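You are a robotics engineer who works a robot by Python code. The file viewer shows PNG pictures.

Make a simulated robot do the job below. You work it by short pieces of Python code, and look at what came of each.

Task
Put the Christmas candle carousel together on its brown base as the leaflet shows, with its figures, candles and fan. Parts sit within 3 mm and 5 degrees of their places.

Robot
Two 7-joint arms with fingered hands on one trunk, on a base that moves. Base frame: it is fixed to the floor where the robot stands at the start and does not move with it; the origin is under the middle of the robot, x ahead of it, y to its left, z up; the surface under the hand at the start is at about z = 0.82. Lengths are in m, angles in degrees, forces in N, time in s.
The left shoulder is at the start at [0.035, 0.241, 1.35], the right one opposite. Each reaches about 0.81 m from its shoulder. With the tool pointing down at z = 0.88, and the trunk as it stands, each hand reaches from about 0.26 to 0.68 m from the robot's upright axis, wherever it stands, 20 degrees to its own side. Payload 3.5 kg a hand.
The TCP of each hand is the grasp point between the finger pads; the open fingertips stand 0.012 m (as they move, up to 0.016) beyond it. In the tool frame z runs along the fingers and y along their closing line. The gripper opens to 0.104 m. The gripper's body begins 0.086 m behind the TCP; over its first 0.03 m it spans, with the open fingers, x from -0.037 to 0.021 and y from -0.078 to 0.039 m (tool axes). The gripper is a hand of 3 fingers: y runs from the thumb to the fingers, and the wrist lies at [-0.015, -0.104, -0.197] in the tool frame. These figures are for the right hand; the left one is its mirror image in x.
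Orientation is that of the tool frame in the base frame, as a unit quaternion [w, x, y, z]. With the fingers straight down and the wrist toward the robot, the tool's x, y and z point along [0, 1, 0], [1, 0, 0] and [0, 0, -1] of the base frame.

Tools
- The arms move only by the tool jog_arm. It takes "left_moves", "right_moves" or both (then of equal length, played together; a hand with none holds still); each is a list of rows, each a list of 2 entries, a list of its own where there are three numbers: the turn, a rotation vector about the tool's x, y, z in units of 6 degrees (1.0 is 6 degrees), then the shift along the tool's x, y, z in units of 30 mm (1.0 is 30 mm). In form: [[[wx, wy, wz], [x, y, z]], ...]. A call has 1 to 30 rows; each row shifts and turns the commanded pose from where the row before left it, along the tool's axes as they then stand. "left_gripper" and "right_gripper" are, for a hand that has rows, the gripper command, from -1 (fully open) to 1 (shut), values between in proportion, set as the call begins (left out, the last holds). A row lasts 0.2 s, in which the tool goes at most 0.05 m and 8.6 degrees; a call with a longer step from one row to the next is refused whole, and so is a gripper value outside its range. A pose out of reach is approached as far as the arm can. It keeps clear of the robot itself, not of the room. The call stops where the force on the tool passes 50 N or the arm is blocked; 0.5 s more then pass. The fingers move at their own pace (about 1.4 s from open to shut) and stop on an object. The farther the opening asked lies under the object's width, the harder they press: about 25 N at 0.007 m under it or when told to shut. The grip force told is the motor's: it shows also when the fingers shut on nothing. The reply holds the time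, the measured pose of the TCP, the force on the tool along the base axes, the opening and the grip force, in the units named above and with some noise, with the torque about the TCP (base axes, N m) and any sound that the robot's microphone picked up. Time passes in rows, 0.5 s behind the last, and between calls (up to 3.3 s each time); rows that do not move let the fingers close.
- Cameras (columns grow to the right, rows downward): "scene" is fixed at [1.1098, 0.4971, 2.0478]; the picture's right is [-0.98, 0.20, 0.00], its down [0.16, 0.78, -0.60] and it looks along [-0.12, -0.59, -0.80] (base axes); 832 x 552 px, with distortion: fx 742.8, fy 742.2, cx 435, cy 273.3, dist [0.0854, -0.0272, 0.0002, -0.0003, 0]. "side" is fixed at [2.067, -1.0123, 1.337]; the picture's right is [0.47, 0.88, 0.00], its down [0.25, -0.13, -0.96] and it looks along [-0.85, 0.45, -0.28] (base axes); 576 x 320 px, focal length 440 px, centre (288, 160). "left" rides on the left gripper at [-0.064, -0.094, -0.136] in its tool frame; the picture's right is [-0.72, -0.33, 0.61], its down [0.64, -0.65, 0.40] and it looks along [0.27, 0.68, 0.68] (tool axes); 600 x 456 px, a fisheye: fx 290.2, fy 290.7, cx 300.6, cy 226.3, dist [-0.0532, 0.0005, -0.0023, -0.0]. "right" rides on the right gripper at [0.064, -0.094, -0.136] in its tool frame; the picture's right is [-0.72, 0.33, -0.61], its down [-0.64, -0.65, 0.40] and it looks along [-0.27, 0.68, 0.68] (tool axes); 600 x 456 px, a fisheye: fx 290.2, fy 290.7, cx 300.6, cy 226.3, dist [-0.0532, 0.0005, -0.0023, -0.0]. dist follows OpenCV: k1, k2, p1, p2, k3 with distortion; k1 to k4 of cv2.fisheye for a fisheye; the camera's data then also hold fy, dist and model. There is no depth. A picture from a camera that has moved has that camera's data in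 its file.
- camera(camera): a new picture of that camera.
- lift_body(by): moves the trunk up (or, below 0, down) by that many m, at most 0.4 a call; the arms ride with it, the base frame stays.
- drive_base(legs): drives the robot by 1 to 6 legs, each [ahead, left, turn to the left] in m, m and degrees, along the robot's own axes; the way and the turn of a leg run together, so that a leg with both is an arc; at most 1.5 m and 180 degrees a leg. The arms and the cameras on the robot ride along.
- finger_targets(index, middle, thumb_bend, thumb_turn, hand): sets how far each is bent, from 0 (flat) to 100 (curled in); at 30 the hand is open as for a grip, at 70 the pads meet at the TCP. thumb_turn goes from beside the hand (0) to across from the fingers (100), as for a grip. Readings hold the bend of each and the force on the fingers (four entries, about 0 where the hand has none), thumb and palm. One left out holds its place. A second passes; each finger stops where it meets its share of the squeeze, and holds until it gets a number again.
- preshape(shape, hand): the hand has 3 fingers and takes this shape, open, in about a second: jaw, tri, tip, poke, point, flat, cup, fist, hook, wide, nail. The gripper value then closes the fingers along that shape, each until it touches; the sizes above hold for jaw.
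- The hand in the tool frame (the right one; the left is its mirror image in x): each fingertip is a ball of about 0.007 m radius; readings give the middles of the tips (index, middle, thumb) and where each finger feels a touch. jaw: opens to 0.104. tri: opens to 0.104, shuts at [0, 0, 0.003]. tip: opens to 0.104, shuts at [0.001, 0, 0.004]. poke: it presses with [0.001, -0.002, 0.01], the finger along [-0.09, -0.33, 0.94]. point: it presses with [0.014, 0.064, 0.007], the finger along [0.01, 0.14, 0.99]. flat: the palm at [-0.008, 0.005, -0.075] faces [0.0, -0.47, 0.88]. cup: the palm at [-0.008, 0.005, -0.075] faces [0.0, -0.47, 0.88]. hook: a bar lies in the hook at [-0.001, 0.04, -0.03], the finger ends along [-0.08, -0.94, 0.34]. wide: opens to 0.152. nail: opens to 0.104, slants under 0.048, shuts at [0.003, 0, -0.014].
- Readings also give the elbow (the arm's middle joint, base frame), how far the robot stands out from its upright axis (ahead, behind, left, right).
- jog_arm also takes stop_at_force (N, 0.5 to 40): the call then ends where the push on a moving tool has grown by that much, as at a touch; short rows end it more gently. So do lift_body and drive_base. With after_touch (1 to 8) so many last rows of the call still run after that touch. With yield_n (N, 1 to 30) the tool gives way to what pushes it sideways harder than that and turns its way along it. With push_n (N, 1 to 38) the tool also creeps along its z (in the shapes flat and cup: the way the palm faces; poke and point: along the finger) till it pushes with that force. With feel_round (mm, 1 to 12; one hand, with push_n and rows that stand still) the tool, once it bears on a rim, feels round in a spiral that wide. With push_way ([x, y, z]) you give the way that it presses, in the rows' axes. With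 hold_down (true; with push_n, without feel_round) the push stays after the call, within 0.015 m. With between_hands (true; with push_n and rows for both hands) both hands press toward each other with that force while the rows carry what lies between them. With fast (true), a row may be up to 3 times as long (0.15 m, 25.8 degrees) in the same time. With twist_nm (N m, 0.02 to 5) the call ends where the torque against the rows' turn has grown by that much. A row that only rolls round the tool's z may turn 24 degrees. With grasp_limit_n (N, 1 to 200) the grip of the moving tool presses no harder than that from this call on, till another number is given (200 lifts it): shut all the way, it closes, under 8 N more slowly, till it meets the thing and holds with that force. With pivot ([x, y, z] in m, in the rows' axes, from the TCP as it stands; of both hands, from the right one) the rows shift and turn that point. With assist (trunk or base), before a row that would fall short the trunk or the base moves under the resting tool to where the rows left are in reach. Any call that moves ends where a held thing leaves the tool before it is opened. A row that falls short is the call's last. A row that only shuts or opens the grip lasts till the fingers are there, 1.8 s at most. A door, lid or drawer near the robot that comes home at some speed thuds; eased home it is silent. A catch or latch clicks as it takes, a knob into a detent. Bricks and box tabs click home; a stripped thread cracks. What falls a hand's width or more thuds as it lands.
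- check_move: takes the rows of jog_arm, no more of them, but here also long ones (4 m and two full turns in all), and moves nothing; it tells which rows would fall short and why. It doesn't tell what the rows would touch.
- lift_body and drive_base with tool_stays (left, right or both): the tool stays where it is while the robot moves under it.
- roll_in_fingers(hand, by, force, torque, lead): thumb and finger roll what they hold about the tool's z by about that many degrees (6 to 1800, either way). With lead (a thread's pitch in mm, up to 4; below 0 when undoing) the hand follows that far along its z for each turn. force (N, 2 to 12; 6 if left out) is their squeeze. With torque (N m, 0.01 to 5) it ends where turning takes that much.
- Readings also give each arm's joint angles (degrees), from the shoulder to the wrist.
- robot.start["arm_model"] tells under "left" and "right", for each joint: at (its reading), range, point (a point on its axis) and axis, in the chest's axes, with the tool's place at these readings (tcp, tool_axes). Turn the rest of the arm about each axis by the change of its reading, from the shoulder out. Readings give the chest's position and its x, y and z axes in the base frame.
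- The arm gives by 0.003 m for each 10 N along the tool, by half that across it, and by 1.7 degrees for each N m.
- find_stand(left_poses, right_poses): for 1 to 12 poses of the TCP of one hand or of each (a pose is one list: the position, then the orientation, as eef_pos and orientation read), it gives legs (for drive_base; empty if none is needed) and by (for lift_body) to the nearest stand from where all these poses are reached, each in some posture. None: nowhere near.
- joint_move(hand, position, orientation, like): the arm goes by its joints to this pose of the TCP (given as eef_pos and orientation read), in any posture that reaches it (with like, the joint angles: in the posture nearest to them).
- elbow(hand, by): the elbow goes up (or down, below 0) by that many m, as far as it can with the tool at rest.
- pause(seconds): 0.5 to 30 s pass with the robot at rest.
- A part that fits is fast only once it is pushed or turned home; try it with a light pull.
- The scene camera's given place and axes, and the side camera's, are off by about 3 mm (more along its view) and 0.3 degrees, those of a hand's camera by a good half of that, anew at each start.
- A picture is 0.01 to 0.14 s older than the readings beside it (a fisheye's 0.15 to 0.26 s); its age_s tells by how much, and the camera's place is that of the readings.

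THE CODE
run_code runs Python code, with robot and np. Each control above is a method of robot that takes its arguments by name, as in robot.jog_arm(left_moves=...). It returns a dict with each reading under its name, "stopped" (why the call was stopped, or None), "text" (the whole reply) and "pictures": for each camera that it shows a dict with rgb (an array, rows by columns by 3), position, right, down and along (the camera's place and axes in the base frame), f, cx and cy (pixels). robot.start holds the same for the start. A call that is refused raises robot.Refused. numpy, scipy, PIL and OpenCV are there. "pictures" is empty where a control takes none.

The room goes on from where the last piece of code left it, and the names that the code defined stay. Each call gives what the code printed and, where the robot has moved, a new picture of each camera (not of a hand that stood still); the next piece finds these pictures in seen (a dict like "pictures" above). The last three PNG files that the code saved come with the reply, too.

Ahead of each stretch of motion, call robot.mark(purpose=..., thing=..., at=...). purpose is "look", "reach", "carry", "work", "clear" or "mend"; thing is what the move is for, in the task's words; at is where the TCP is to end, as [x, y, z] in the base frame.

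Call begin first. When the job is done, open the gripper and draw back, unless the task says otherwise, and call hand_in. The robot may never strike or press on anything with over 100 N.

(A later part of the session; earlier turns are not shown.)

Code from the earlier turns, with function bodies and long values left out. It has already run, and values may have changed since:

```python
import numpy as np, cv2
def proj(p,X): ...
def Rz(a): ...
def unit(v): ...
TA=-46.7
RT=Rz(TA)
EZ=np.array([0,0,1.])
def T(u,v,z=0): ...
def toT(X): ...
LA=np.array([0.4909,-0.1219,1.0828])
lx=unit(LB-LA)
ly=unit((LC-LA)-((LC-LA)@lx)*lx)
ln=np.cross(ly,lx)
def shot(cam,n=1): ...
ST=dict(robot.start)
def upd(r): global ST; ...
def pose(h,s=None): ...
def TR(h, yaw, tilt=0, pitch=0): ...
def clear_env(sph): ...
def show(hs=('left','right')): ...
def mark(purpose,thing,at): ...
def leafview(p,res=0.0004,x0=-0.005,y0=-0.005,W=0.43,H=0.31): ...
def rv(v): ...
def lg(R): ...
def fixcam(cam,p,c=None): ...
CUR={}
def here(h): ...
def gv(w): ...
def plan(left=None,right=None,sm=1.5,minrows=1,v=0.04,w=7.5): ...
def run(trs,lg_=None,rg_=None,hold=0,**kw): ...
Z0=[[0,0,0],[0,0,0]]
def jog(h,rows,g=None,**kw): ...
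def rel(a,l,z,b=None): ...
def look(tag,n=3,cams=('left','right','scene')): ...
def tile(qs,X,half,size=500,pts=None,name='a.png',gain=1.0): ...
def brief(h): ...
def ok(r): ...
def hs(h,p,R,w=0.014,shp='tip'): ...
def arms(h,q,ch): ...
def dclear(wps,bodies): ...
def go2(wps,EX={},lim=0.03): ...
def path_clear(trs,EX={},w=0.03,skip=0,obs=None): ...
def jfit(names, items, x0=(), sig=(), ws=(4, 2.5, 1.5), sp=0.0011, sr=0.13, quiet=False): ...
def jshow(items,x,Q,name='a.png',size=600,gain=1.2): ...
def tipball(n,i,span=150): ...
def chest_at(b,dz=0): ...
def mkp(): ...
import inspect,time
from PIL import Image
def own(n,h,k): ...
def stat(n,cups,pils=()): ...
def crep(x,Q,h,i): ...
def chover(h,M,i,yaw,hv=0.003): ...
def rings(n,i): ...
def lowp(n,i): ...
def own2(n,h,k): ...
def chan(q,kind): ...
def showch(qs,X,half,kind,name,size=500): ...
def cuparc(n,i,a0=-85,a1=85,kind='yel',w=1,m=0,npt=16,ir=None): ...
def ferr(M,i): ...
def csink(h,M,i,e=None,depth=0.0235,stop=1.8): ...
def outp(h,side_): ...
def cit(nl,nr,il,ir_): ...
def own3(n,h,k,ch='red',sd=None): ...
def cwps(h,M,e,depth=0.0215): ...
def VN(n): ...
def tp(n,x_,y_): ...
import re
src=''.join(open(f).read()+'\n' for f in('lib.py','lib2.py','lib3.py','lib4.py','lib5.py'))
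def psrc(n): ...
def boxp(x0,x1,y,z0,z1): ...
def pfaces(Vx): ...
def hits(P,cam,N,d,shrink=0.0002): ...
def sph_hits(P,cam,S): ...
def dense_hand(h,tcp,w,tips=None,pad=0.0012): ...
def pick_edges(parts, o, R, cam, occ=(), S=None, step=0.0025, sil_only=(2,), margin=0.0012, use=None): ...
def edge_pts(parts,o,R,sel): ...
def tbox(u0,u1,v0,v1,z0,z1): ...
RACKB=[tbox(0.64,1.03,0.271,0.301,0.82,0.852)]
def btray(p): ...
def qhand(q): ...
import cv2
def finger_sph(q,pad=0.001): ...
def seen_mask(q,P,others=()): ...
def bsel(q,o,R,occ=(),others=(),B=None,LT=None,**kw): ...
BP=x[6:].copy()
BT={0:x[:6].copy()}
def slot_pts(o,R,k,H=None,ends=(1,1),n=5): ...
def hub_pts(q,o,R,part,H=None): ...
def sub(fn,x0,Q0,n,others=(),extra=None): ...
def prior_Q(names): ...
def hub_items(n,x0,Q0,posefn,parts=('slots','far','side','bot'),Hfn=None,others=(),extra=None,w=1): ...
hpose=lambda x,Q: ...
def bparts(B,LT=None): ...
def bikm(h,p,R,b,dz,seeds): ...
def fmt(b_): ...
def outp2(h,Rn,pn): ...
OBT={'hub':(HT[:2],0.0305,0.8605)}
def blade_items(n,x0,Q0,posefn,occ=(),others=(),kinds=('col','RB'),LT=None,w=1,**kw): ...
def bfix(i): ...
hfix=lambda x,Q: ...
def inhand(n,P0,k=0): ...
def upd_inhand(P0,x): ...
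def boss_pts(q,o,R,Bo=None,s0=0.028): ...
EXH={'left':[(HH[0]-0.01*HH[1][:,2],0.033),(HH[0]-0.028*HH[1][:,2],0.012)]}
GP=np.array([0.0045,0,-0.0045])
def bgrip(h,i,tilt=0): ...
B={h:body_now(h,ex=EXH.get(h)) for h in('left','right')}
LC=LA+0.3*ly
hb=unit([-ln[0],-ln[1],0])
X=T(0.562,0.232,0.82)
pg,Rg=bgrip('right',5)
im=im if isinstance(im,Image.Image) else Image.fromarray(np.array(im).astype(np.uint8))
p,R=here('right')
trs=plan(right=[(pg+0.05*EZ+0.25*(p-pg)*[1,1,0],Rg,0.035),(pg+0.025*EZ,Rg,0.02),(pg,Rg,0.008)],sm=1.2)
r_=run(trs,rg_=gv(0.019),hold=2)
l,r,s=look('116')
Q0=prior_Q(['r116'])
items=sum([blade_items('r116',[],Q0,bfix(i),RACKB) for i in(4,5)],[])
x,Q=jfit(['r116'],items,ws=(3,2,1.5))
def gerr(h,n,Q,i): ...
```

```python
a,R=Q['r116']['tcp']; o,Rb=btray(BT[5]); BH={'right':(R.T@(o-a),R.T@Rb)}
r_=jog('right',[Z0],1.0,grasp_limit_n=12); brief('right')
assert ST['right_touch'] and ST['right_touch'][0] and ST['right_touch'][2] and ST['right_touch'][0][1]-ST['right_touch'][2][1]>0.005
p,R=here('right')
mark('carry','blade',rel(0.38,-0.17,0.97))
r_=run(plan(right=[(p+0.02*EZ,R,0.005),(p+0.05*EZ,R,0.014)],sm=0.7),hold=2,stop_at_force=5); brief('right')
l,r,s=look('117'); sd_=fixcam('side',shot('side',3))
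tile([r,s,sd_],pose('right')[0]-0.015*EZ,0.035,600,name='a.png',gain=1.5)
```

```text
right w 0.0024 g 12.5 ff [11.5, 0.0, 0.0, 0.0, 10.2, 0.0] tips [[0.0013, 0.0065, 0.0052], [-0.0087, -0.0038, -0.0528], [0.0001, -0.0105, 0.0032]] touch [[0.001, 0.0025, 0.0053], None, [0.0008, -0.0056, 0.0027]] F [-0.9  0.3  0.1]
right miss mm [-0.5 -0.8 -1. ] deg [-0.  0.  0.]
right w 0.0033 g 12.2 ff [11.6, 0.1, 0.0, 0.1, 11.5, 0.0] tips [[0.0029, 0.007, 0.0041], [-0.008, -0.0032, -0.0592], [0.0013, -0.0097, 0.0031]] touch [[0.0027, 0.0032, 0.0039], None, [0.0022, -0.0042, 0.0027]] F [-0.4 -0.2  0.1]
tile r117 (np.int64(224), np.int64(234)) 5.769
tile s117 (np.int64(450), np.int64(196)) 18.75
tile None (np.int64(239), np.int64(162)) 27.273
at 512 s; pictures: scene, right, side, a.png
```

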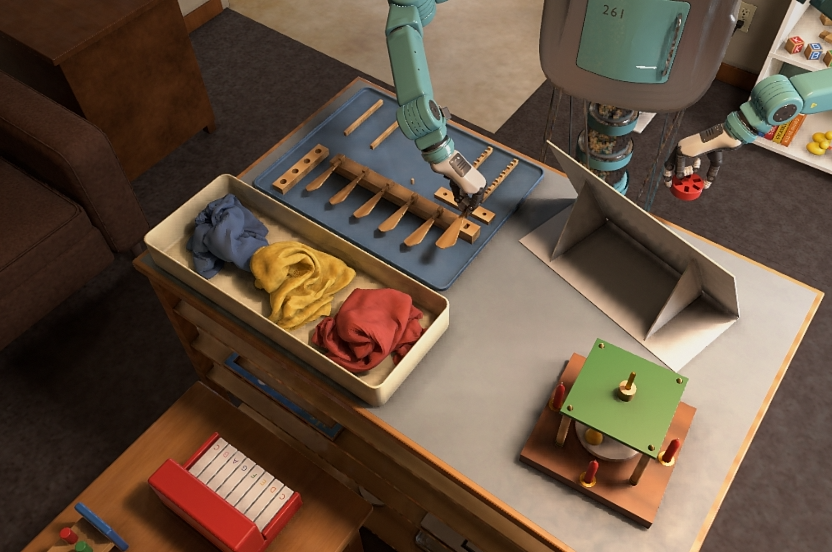

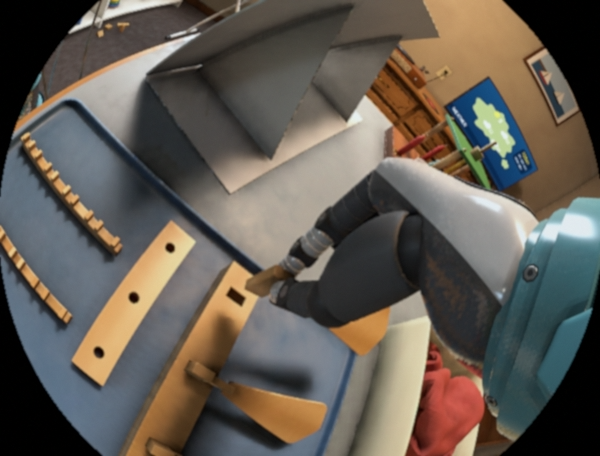

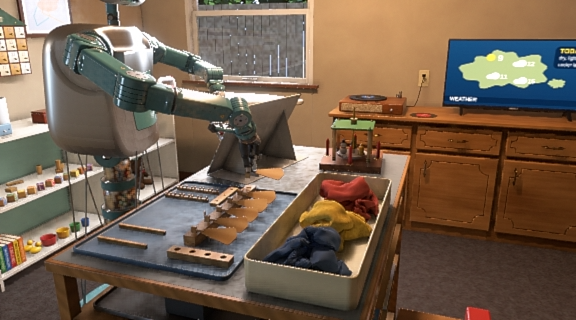

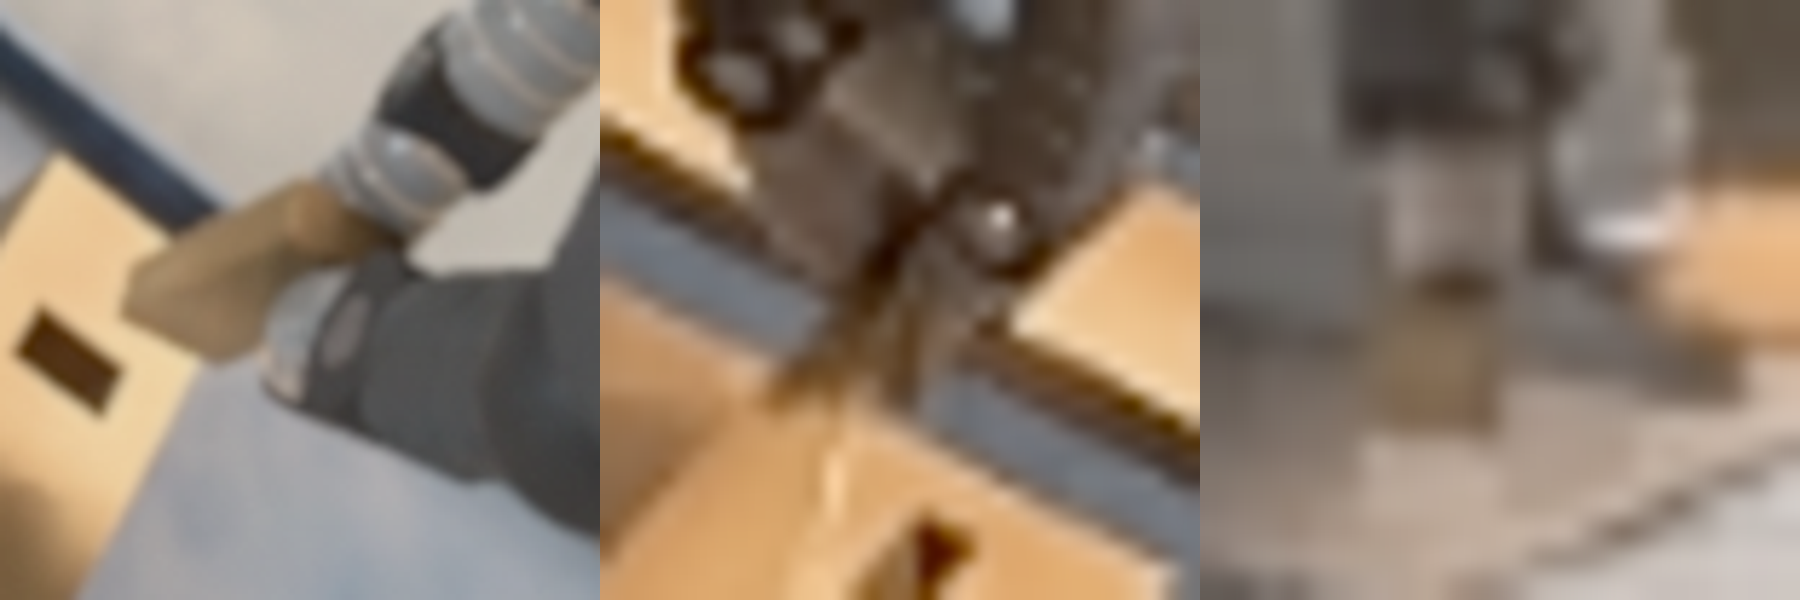

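```python
def rslot(n,i,k=None):
    def fn(x,q,Q):
        z_=0.852 if k is None else x[k]; return slot_pts(T(BT[i][0],BT[i][1]-0.0003-0.01945,z_),Rz(TA+90),0)
    return (n,'-L',fn,0)
Q0=prior_Q(['r117']); pf=inhand('r117',BH['right']); x=np.r_[np.zeros(6),0.033,0.852]
for rep_ in range(2):
    items=[]
    for v_,w_ in(('r117',1),(s,0.6),(sd_,0.6)):
        q=Q0[v_] if isinstance(v_,str) else v_; sel=bsel(q,*pf(x,Q0),(),[Q0['r117']],LT=x[6],step=0.002)
        for ks in((0,1),(2,)):
            s2_=[s_ for s_ in sel if s_[0] in ks and (v_ is not s or ks==(2,))]
            if len(s2_)>3: items.append((v_,'col',(lambda x,q,Q,sel=s2_:edge_pts(bparts(BP,x[6]),*pf(x,Q),sel)),0,w_))
    nb=len(items); items+=blade_items('r117',x,Q0,bfix(4),RACKB)+[rslot('r117',5,7)]
    x,Q=jfit(['r117'],items,x,np.r_[[.0015]*3,[.05]*3,.003,.001],ws=(4,2.5,1.5) if rep_==0 else (2,1.3)); Q0=Q
print(np.degrees(x[3:6])); o_,R_=pf(x,Q); print('blade axes in T',(RT.T@R_).round(3))
jshow(items[:nb]+items[-1:],x,Q,size=650,name='c.png',gain=1.4)
```

```text
jfit ['29/58', '26/50', '15/71', '23/60', '53/72', '21/32', '52/57', '14/16']
  r117 [-2.1  1.8 -0.7] [ 0.09 -0.16 -0.06] sd [0.1 0.2 0.3]
  x [-0.0001 -0.0014 -0.0024 -0.028   0.0279  0.0302  0.0375  0.8511] sd [0.0002 0.0004 0.0005 0.0082 0.0036 0.0032 0.0005 0.0004]
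jfit ['37/63', '29/49', '15/71', '32/63', '52/72', '23/32', '54/57', '16/16']
  r117 [-2.   1.5 -0.8] [ 0.14 -0.22 -0.1 ] sd [0.1 0.2 0.3]
  x [ 0.0001 -0.0026 -0.0043 -0.0198  0.0439  0.0398  0.0378  0.8506] sd [0.0002 0.0003 0.0004 0.0071 0.0032 0.003  0.0005 0.0004]
[-1.135   2.5138  2.2809]
blade axes in T [[-0.04  -0.999 -0.036]
 [ 0.997 -0.043  0.063]
 [-0.065 -0.033  0.997]]
at 512 s; pictures: c.png
```

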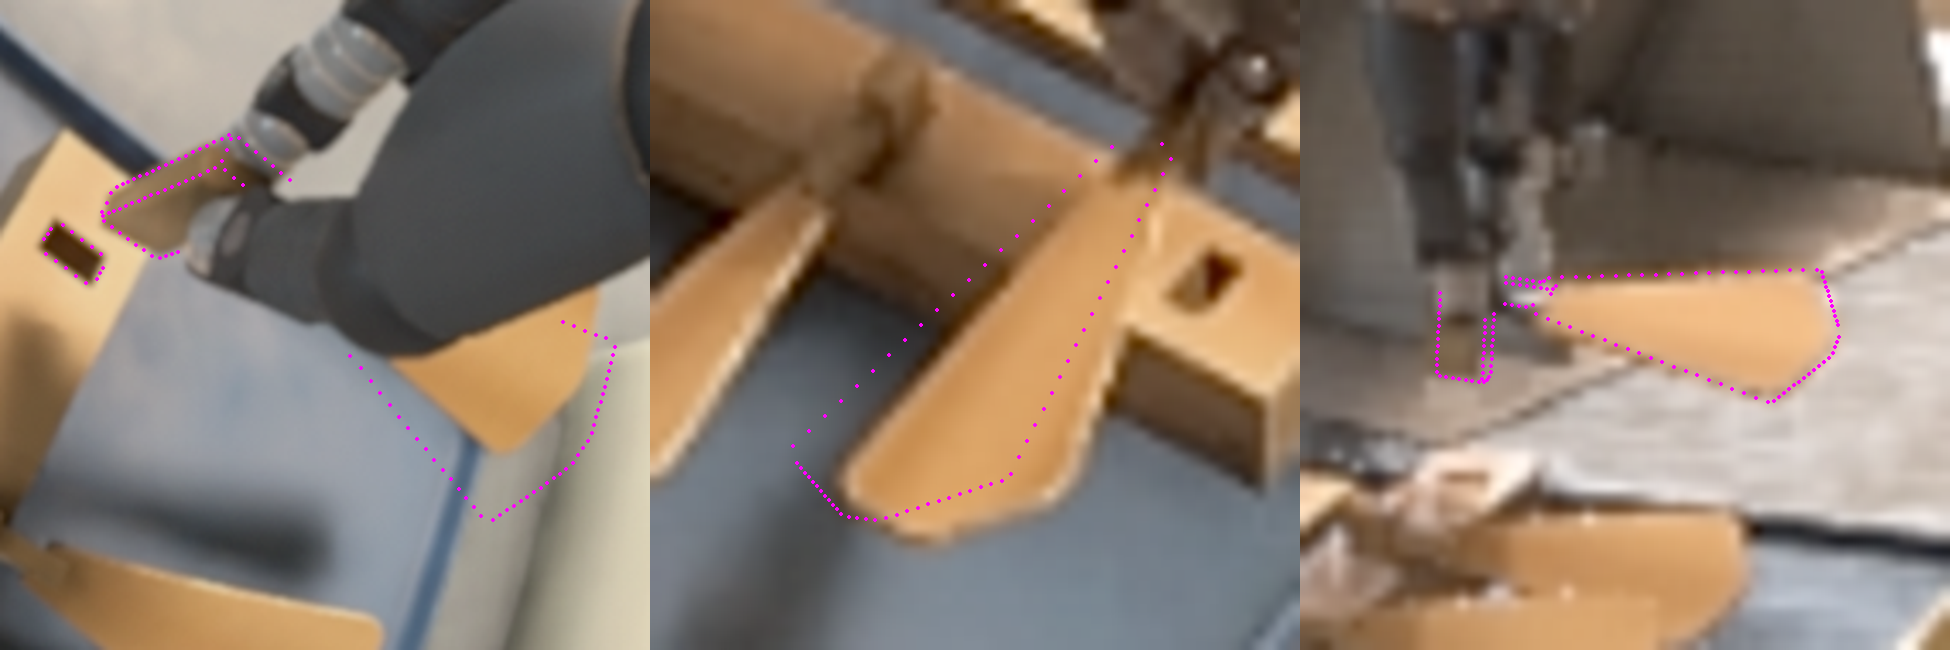

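```python
def binh(n,P0,k=0):
    def f(x,Q):
        a,R=Q[n]['tcp']; Rb=P0[1]@rv(x[k+3:k+6]); c=P0[0]+P0[1]@GP+x[k:k+3]; return a+R@(c-Rb@GP),R@Rb
    return f
def bupd(P0,x): Rb=P0[1]@rv(x[3:6]); return (P0[0]+P0[1]@GP+x[:3]-Rb@GP,Rb)
def coarse(views,pf,Q0,rng=(6,6,12),st=(3,1.5,1.5),others=(),k=0,nx=6,kind='RB',sig=1.3):
    x0=np.zeros(nx); dat=[]
    for v_ in views:
        q=Q0[v_] if isinstance(v_,str) else v_; sel=bsel(q,*pf(x0,Q0),(),others,step=0.004)
        if len(sel)>3: dat.append((q,cv2.GaussianBlur(chan(q,kind),(0,0),sig),sel))
    best=(-1e9,None)
    import itertools
    for r3 in itertools.product(*[np.arange(-a_,a_+.01,s_) for a_,s_ in zip(rng,st)]):
        x=x0.copy(); x[k+3:k+6]=np.radians(r3); sc=0
        for q,im,sel in dat:
            P,N,Tn=edge_pts(bparts(BP),*pf(x,Q0),sel); uv=proj(q,P); n=proj(q,P+1e-4*N)-uv; n/=np.linalg.norm(n,axis=1)[:,None]+1e-12
            g=lambda u:cv2.remap(im,u[None,:,0].astype(np.float32),u[None,:,1].astype(np.float32),cv2.INTER_LINEAR)[0]
            sc+=np.clip(g(uv-1.5*n)-g(uv+1.5*n),-40,40).mean()
        if sc>best[0]: best=(sc,x,r3)
    print('coarse',round(float(best[0]),1),np.round(best[2],1)); return best[1]
Q0=prior_Q(['r117']); pf=binh('r117',BH['right']); t0=time.time()
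x=np.r_[coarse(['r117',s],pf,Q0,others=[Q0['r117']]),0.033,0.852]; print(time.time()-t0)
for rep_ in range(2):
    items=[]
    for v_,w_ in(('r117',1),(s,0.6),(sd_,0.4)):
        q=Q0[v_] if isinstance(v_,str) else v_; sel=bsel(q,*pf(x,Q0),(),[Q0['r117']],LT=x[6],step=0.002)
        for ks in((0,1),(2,)):
            s2_=[s_ for s_ in sel if s_[0] in ks and (v_ is not s or ks==(2,))]
            if len(s2_)>3: items.append((v_,'col',(lambda x,q,Q,sel=s2_:edge_pts(bparts(BP,x[6]),*pf(x,Q),sel)),0,w_))
    nb=len(items); items+=blade_items('r117',x,Q0,bfix(4),RACKB)+[rslot('r117',5,7)]
    x,Q=jfit(['r117'],items,x,np.r_[[.001]*3,[.05]*3,.003,.001],ws=(4,2.5,1.5) if rep_==0 else (2,1.3)); Q0=Q
print(np.degrees(x[3:6])); o_,R_=pf(x,Q); print('blade axes in T',(RT.T@R_).round(3))
jshow(items[:nb]+items[-1:],x,Q,size=650,name='c.png',gain=1.4)
```

```text
coarse 34.7 [ 0.   1.5 10.5]
0.6780998706817627
jfit ['43/57', '34/36', '15/71', '27/50', '35/72', '21/32', '52/57', '13/16']
  r117 [-1.8  1.7 -0.2] [-0.05 -0.15 -0.04] sd [0.1 0.2 0.4]
  x [ 0.0016 -0.0024 -0.0014 -0.0393  0.0321  0.2153  0.0332  0.8515] sd [0.0002 0.0003 0.0005 0.0066 0.0033 0.0025 0.0005 0.0004]
jfit ['46/57', '35/35', '21/72', '29/48', '34/72', '22/32', '54/57', '16/16']
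  r117 [-1.8  1.6 -0.2] [-0.07 -0.13  0.  ] sd [0.1 0.2 0.4]
  x [ 0.0022 -0.0033 -0.002  -0.0368  0.0313  0.2202  0.0322  0.8513] sd [0.0002 0.0003 0.0004 0.0066 0.0031 0.0024 0.0005 0.0004]
[-2.1105  1.7931 12.6189]
blade axes in T [[-0.217 -0.975 -0.051]
 [ 0.974 -0.22   0.048]
 [-0.058 -0.04   0.998]]
at 512 s; pictures: c.png
```

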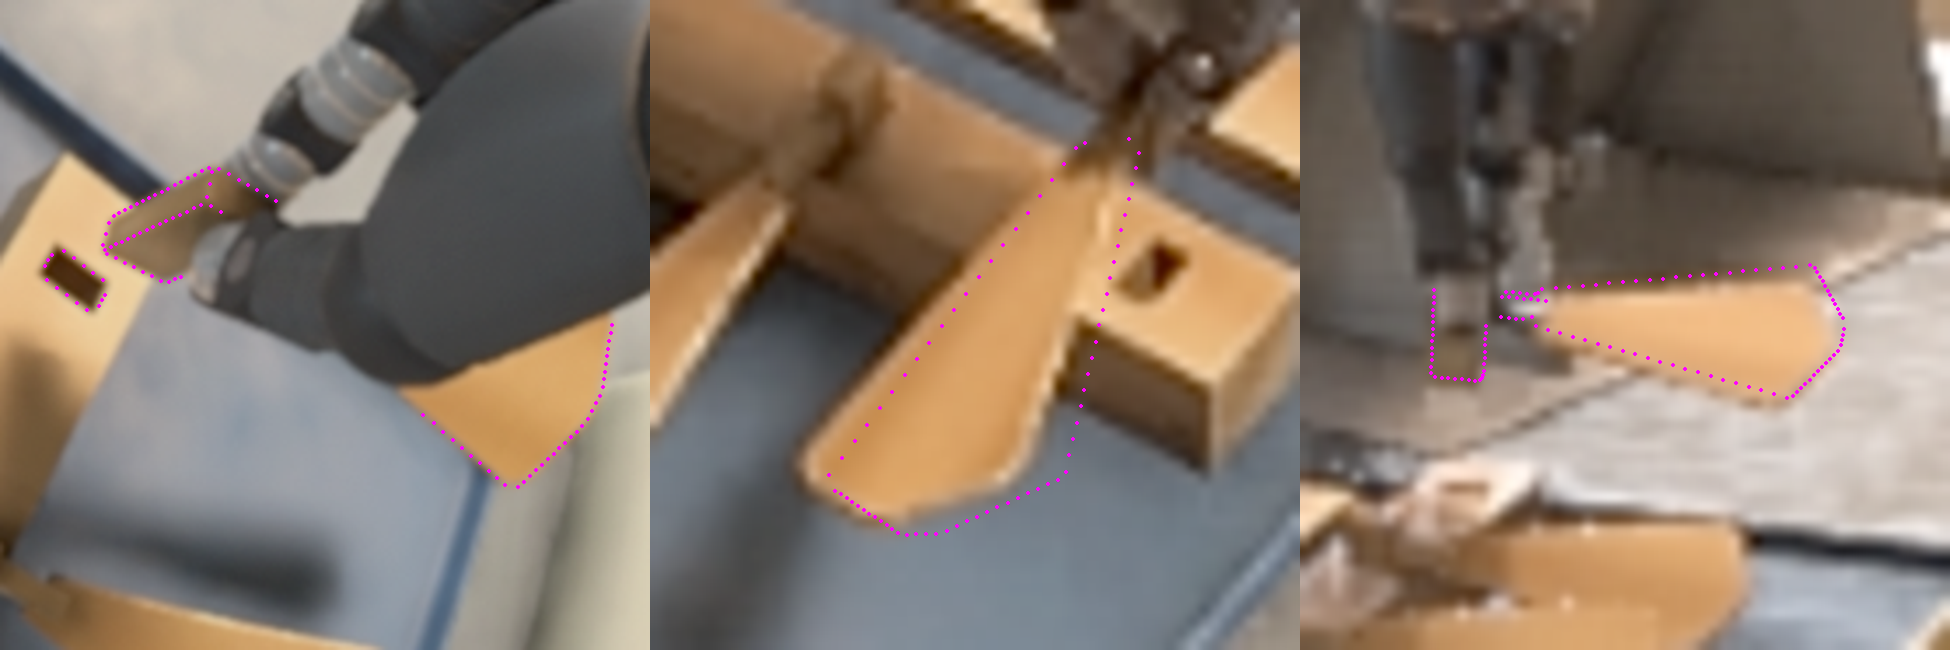

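```python
def tipmid(h): t=np.array(ST[h+'_fingertips']); return (t[0]+t[2])/2
Q0=prior_Q(['r117'])
P1=(BH['right'][0]+np.array([0.0008,-0.0011,0.0]),BH['right'][1]); pf=binh('r117',P1)
x=np.r_[coarse(['r117',s,sd_],pf,Q0,(6,8,12),(2,1,1),others=[Q0['r117']]),0.032,0.8513]
for rep_ in range(2):
    items=[]
    for v_,w_ in(('r117',1),(s,0.8),(sd_,0.5)):
        q=Q0[v_] if isinstance(v_,str) else v_; sel=bsel(q,*pf(x,Q0),(),[Q0['r117']],LT=x[6],step=0.002)
        for ks in((0,1),(2,)):
            s2_=[s_ for s_ in sel if s_[0] in ks and (v_ is not s or ks==(2,))]
            if len(s2_)>3: items.append((v_,'col' if ks!=(2,) else 'RB',(lambda x,q,Q,sel=s2_:edge_pts(bparts(BP,x[6]),*pf(x,Q),sel)),0,w_))
    nb=len(items); items+=blade_items('r117',x,Q0,bfix(4),RACKB)+[rslot('r117',5,7)]
    x,Q=jfit(['r117'],items,x,np.r_[[.001]*3,[.05]*3,.003,.001],ws=(4,2.5,1.5) if rep_==0 else (2,1.3)); Q0=Q
print(np.degrees(x[3:6])); o_,R_=pf(x,Q); print('blade axes in T',(RT.T@R_).round(3))
jshow(items[:nb]+items[-1:],x,Q,size=650,name='c.png',gain=1.4)
```

```text
coarse 61.2 [ 2.  2. 10.]
jfit ['46/54', '36/37', '16/71', '25/48', '18/72', '21/32', '52/57', '14/16']
  r117 [-1.8  1.7 -0.3] [-0.1  -0.21 -0.  ] sd [0.1 0.2 0.4]
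  x [ 0.0013 -0.002  -0.0017 -0.0298  0.0312  0.2159  0.0327  0.8513] sd [0.0002 0.0003 0.0004 0.0063 0.0032 0.0024 0.0005 0.0004]
jfit ['48/58', '34/35', '18/72', '32/47', '18/72', '22/32', '54/57', '16/16']
  r117 [-1.7  1.7 -0.4] [-0.1  -0.19  0.05] sd [0.1 0.2 0.3]
  x [ 0.0016 -0.0026 -0.0025 -0.0283  0.0366  0.2179  0.0325  0.8512] sd [0.0002 0.0003 0.0004 0.0063 0.0031 0.0023 0.0005 0.0004]
[-1.622   2.098  12.4842]
blade axes in T [[-0.214 -0.976 -0.043]
 [ 0.975 -0.217  0.054]
 [-0.062 -0.03   0.998]]
at 512 s; pictures: c.png
```

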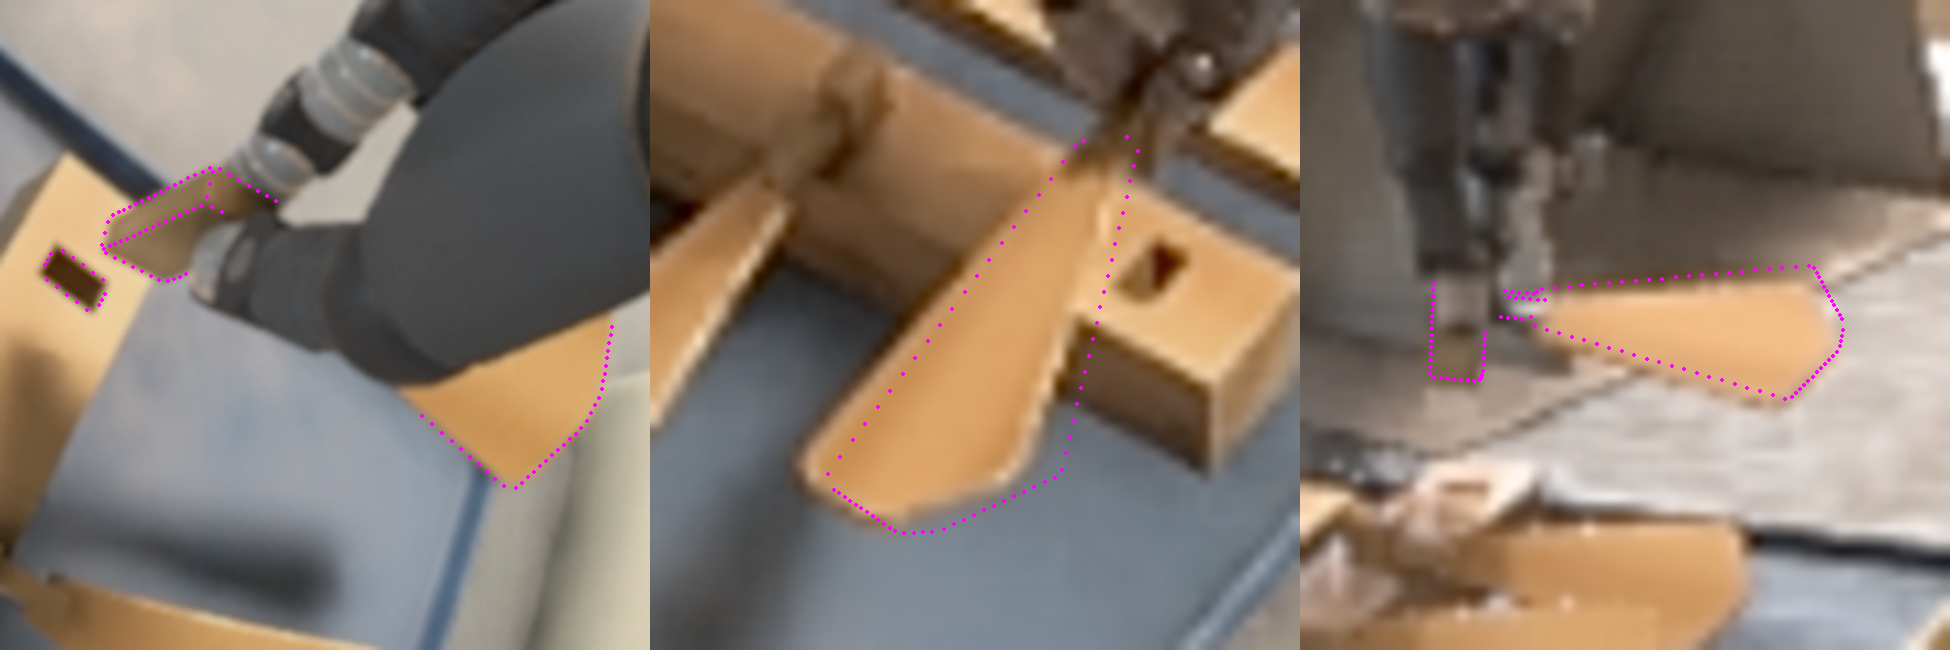

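```python
l2,r2,s2=look('118')
print('diff r',np.abs(r2['rgb'].astype(int)-r['rgb'])[240:360,230:400].mean(),'diff s',np.abs(s2['rgb'].astype(int)-s['rgb'])[190:255,425:490].mean())
for c in('right','scene'):
    p_=robot.camera(camera=c); print({k:v for k,v in p_['pictures'][c].items() if k in('age_s',)},p_['text'][:200])
Q0=prior_Q(['r118'])
# scene + side only
pf=binh('r118',P1); x=np.r_[coarse([s2,sd_],pf,Q0,(6,8,14),(2,1,1),others=[Q0['r118']])]
items=blade_items(s2,x,Q0,pf,(),[Q0['r118']],kinds=(None,'RB'))+blade_items(sd_,x,Q0,pf,(),[Q0['r118']],kinds=('col','RB'))+blade_items('r118',x,Q0,bfix(4),RACKB)+[rslot('r118',5)]
x,Q=jfit(['r118'],items,x,np.r_[[.001]*3,[.05]*3],ws=(3,2,1.3)); print(np.degrees(x[3:6]))
jshow(items+blade_items('r118',x,Q,pf)+blade_items(s2,x,Q,bfix(4),RACKB),x,Q,size=650,name='c.png',gain=1.4)
```

```text
diff r 1.0319934640522876 diff s 0.48481262327416175
{'age_s': 0.232} taken
{'age_s': 0.056} taken
coarse 45.2 [-4.  2. 10.]
jfit ['47/57', '26/38', '55/57', '23/32', '55/57', '13/16']
  r118 [-1.9  1.8 -0. ] [-0.09 -0.1  -0.  ] sd [0.2 0.2 0.3]
  x [ 0.0032 -0.0013  0.001  -0.0486  0.0245  0.1292] sd [0.0003 0.0006 0.0005 0.0133 0.0063 0.0076]
[-2.7837  1.4018  7.4053]
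at 512 s; pictures: c.png
```

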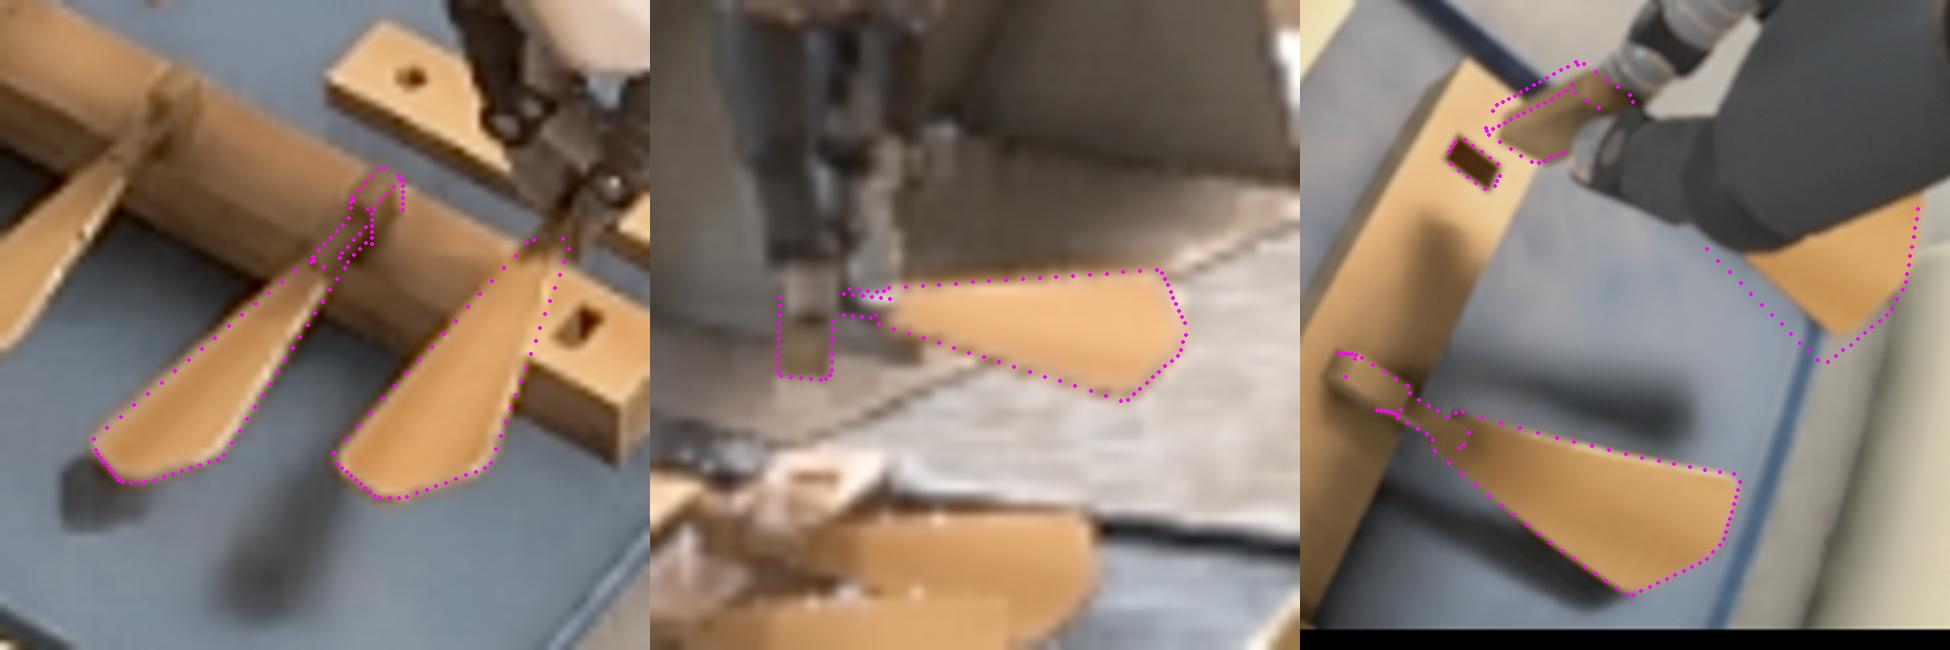

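```python
ims=[]
for k in range(6):
    r_=upd(robot.pause(seconds=0.5)); 
    pr_=robot.camera(camera='right')['pictures']['right']; ps_=robot.camera(camera='scene')['pictures']['scene']
    print(ST['clock'],np.array(ST['right_fingertips'])[[0,2]].round(4).tolist(),ST['right_finger forces'],ST['right_gripper_width'])
    A_=np.array(Image.fromarray(pr_['rgb']).crop((235,235,405,375)).resize((340,280),Image.BICUBIC)); B_=np.array(Image.fromarray(ps_['rgb']).crop((425,195,493,251)).resize((340,280),Image.BICUBIC)); ims.append(np.vstack([A_,B_]))
Image.fromarray(np.hstack(ims)).save('a.png')
```

```text
512.0 [[0.0029, 0.007, 0.0041], [0.0013, -0.0097, 0.0031]] [11.7, 0.0, 0.1, 0.1, 11.7, 0.0] 0.0033
512.5 [[0.0029, 0.007, 0.0041], [0.0013, -0.0097, 0.0031]] [11.6, 0.1, 0.0, 0.0, 11.6, 0.0] 0.0033
513.0 [[0.0029, 0.007, 0.0041], [0.0013, -0.0097, 0.0031]] [11.7, 0.1, 0.1, 0.0, 11.6, 0.1] 0.0033
513.5 [[0.0013, 0.0082, 0.0043], [0.0035, -0.0088, 0.0017]] [10.6, 0.1, 0.0, 0.0, 10.6, 0.0] 0.0035
514.1 [[0.0028, 0.0083, 0.004], [0.0045, -0.0095, 0.0014]] [10.7, 0.0, 0.0, 0.0, 10.7, 0.0] 0.0037
514.6 [[0.0028, 0.0083, 0.004], [0.0032, -0.0098, 0.0014]] [11.0, 0.0, 0.0, 0.1, 11.1, 0.1] 0.0034
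at 515 s; pictures: scene, side
```

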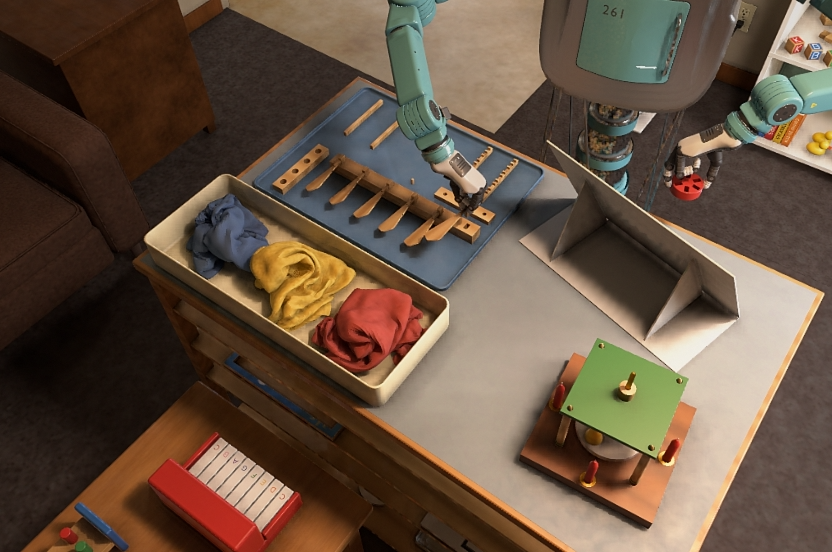

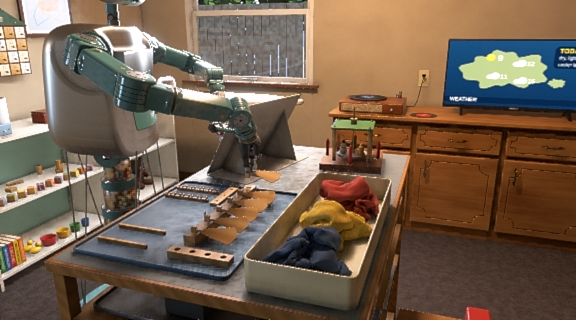

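View /workdir/runs/start0/a.png

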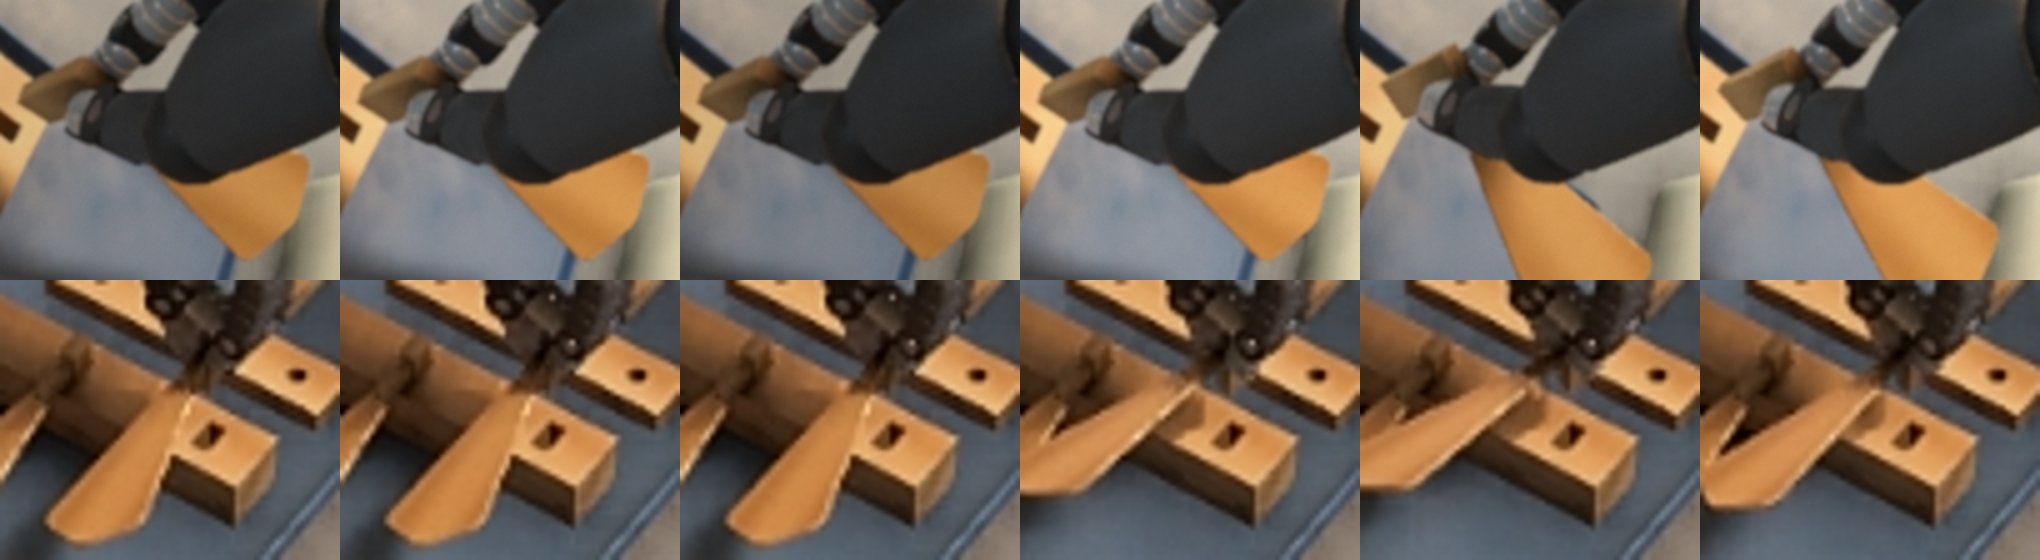

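```python
def watch(h,n,box=(235,235,405,375),sbox=(425,195,493,251),dt=0.5,name='a.png'):
    ims=[]
    for k in range(n):
        if k: upd(robot.pause(seconds=dt))
        pr_=robot.camera(camera=h)['pictures'][h]; ps_=robot.camera(camera='scene')['pictures']['scene']
        print(ST['clock'],np.array(ST[h+'_fingertips'])[[0,2]].round(4).tolist(),ST[h+'_finger forces'][0],ST[h+'_finger forces'][4],ST[h+'_gripper_width'],ST[h+'_finger_force'],ST[h+'_bend'])
        ims.append(np.vstack([np.array(Image.fromarray(p_['rgb']).crop(b_).resize((272,224),Image.BICUBIC)) for p_,b_ in((pr_,box),(ps_,sbox))]))
    Image.fromarray(np.hstack(ims)).save(name)
r_=jog('right',[Z0],None,grasp_limit_n=5); brief('right')
watch('right',7,name='e.png')
```

```text
right w 0.0043 g 5.5 ff [7.1, 0.1, 0.0, 0.1, 7.1, 0.0] tips [[0.0009, 0.0076, 0.0037], [-0.008, -0.0032, -0.0592], [0.0012, -0.01, 0.0017]] touch [[0.0014, 0.0022, 0.0041], None, [0.0012, -0.005, 0.003]] F [-0.2  0.1 -0.1]
515.2 [[0.0009, 0.0076, 0.0037], [0.0012, -0.01, 0.0017]] 7.1 7.1 0.0043 5.5 [68.0, 100.0, 67.0, 100.0]
515.7 [[0.0009, 0.0076, 0.0037], [0.0008, -0.0102, 0.0032]] 4.7 4.7 0.0039 4.8 [67.0, 100.0, 67.0, 100.0]
516.2 [[0.0009, 0.0076, 0.0037], [0.0008, -0.0102, 0.0032]] 4.6 4.7 0.004 5.0 [68.0, 100.0, 67.0, 100.0]
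516.7 [[0.0009, 0.0076, 0.0037], [0.0008, -0.0102, 0.0032]] 4.7 4.7 0.004 4.9 [68.0, 100.0, 67.0, 100.0]
517.2 [[0.0009, 0.0076, 0.0037], [-0.0002, -0.011, 0.0017]] 4.7 4.6 0.0038 5.1 [68.0, 100.0, 67.0, 100.0]
517.8 [[0.0009, 0.0076, 0.0037], [-0.0002, -0.011, 0.0017]] 4.5 4.6 0.0038 5.3 [68.0, 100.0, 67.0, 100.0]
518.3 [[0.0009, 0.0076, 0.0037], [-0.0002, -0.011, 0.0017]] 4.6 4.7 0.0038 4.6 [68.0, 100.0, 67.0, 100.0]
at 518 s; pictures: scene, side, e.png
```

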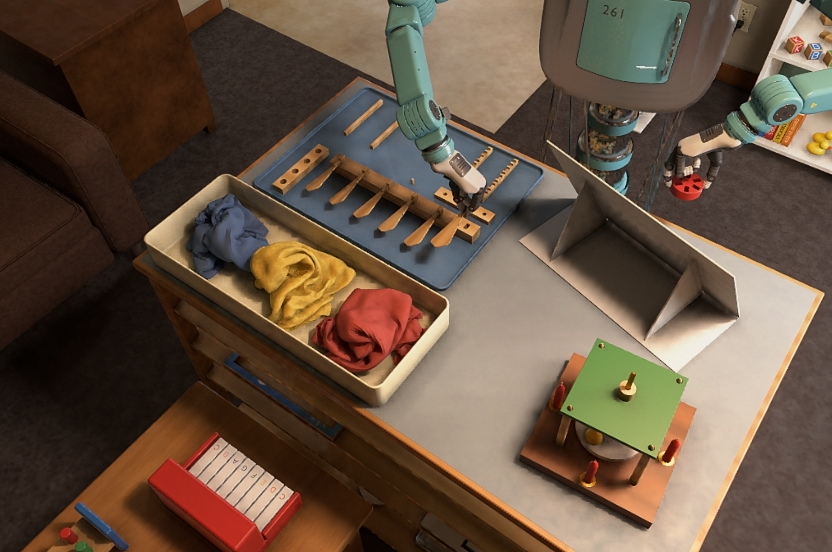

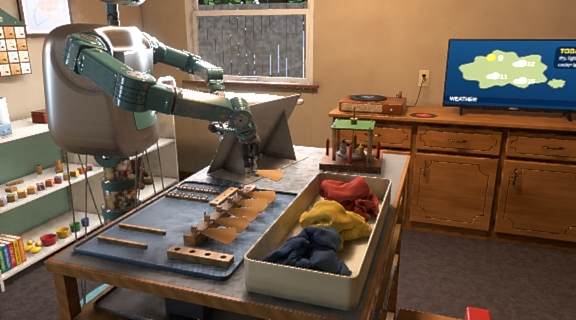

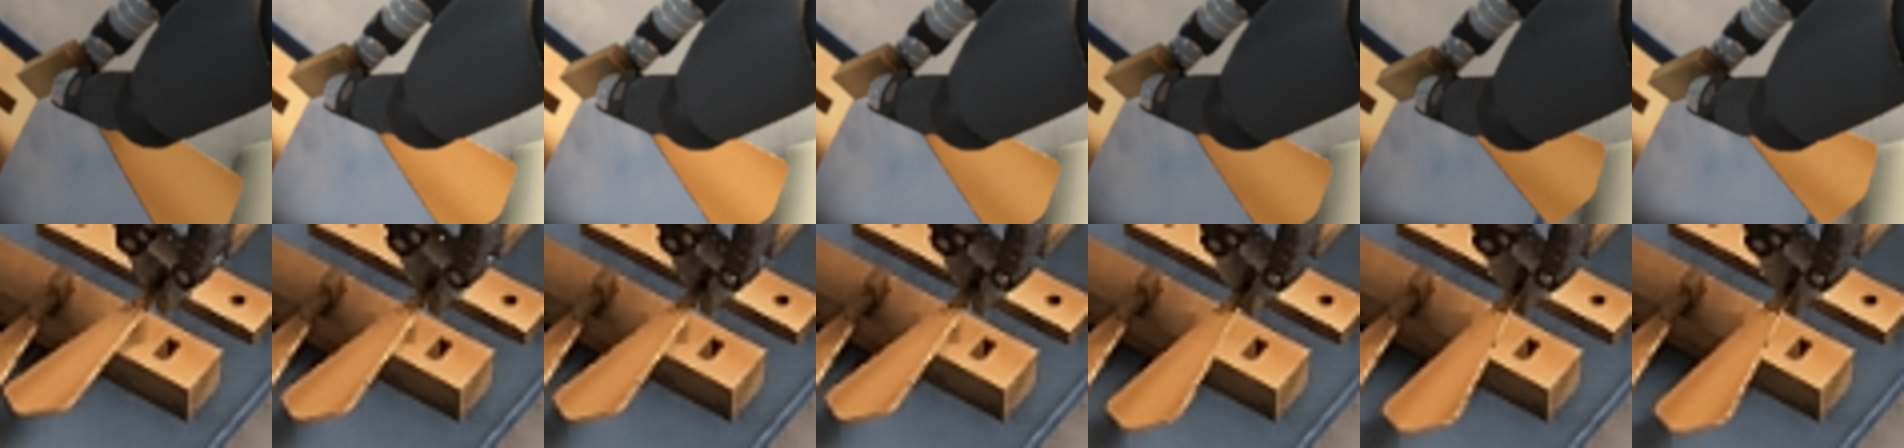

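```python
BLT=0.0325
def bmeas(h,tag,P0,n=1,rng=(4,4,16),quiet=True,ex=None):
    look(tag,n,(h,)); nm_=h[0]+tag; Q0=prior_Q([nm_]); pf=binh(nm_,P0)
    import io,contextlib
    with contextlib.redirect_stdout(io.StringIO()):
        x=coarse([nm_],pf,Q0,rng,(4,2,2))
        for ws in((4,2.5),(2,1.3)):
            items=blade_items(nm_,x,Q0,pf,kinds=('col','col'),step=0.002)
            x,Q=jfit([nm_],items,x,np.r_[[.0006]*3,[.05]*3],ws=ws,sp=1e-6,sr=1e-4)
    P=bupd(P0,x); ft=P[0]+P[1]@np.array([0.007,0,-BLT]); Rn=TR(h,180 if h=='right' else 0,0).T@Rz(TA+90)
    print(ST['clock'],'rpy',np.degrees(lg(Rn.T@P[1])).round(1),'pinch pt',((P[0]+P[1]@GP)*1000).round(1),'front foot',(ft*1000).round(1),np.array(ST[h+'_fingertips'])[[0,2]].round(4).tolist(),ST[h+'_finger forces'][0])
    return P,items,x,Q
P1=(BH['right'][0]+np.array([0.0003,-0.0012,-0.0005]),BH['right'][1])
for k in range(8):
    if k: upd(robot.pause(seconds=0.7))
    P,items,x,Q=bmeas('right','119',P1)
jshow(items,x,Q,size=700,name='c.png',gain=1.4)
```

```text
518.3 rpy [-4.4  4.4  1.9] pinch pt [ 1.2 -2.   1.9] front foot [ 0.8 -4.1 30. ] [[0.0009, 0.0076, 0.0037], [-0.0002, -0.011, 0.0017]] 4.6
519.0 rpy [-4.4  4.3  1.9] pinch pt [ 1.2 -2.   2. ] front foot [ 0.8 -4.1 30.1] [[0.0009, 0.0076, 0.0037], [-0.0002, -0.011, 0.0017]] 4.6
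519.7 rpy [-4.4  4.3  1.9] pinch pt [ 1.2 -2.   2. ] front foot [ 0.7 -4.1 30.1] [[0.0009, 0.0076, 0.0037], [-0.0002, -0.011, 0.0017]] 4.6
520.4 rpy [-4.4  4.3  1.9] pinch pt [ 1.2 -2.   2.1] front foot [ 0.8 -4.1 30.1] [[0.0009, 0.0076, 0.0037], [-0.0002, -0.011, 0.0017]] 4.7
521.1 rpy [-4.4  4.4  1.9] pinch pt [ 1.2 -2.   2. ] front foot [ 0.8 -4.1 30. ] [[0.0009, 0.0076, 0.0037], [-0.0002, -0.011, 0.0017]] 4.6
521.8 rpy [-4.4  4.4  1.9] pinch pt [ 1.2 -2.   1.9] front foot [ 0.8 -4.1 30. ] [[0.0009, 0.0076, 0.0037], [-0.0002, -0.011, 0.0017]] 4.6
522.5 rpy [-4.4  4.4  1.9] pinch pt [ 1.2 -2.1  1.9] front foot [ 0.8 -4.2 30. ] [[0.0009, 0.0076, 0.0037], [-0.0002, -0.011, 0.0017]] 4.6
523.2 rpy [-4.4  4.4  1.9] pinch pt [ 1.2 -2.   1.9] front foot [ 0.8 -4.2 29.9] [[0.0009, 0.0076, 0.0037], [-0.0002, -0.011, 0.0017]] 4.6
at 523 s; pictures: scene, side, c.png
```

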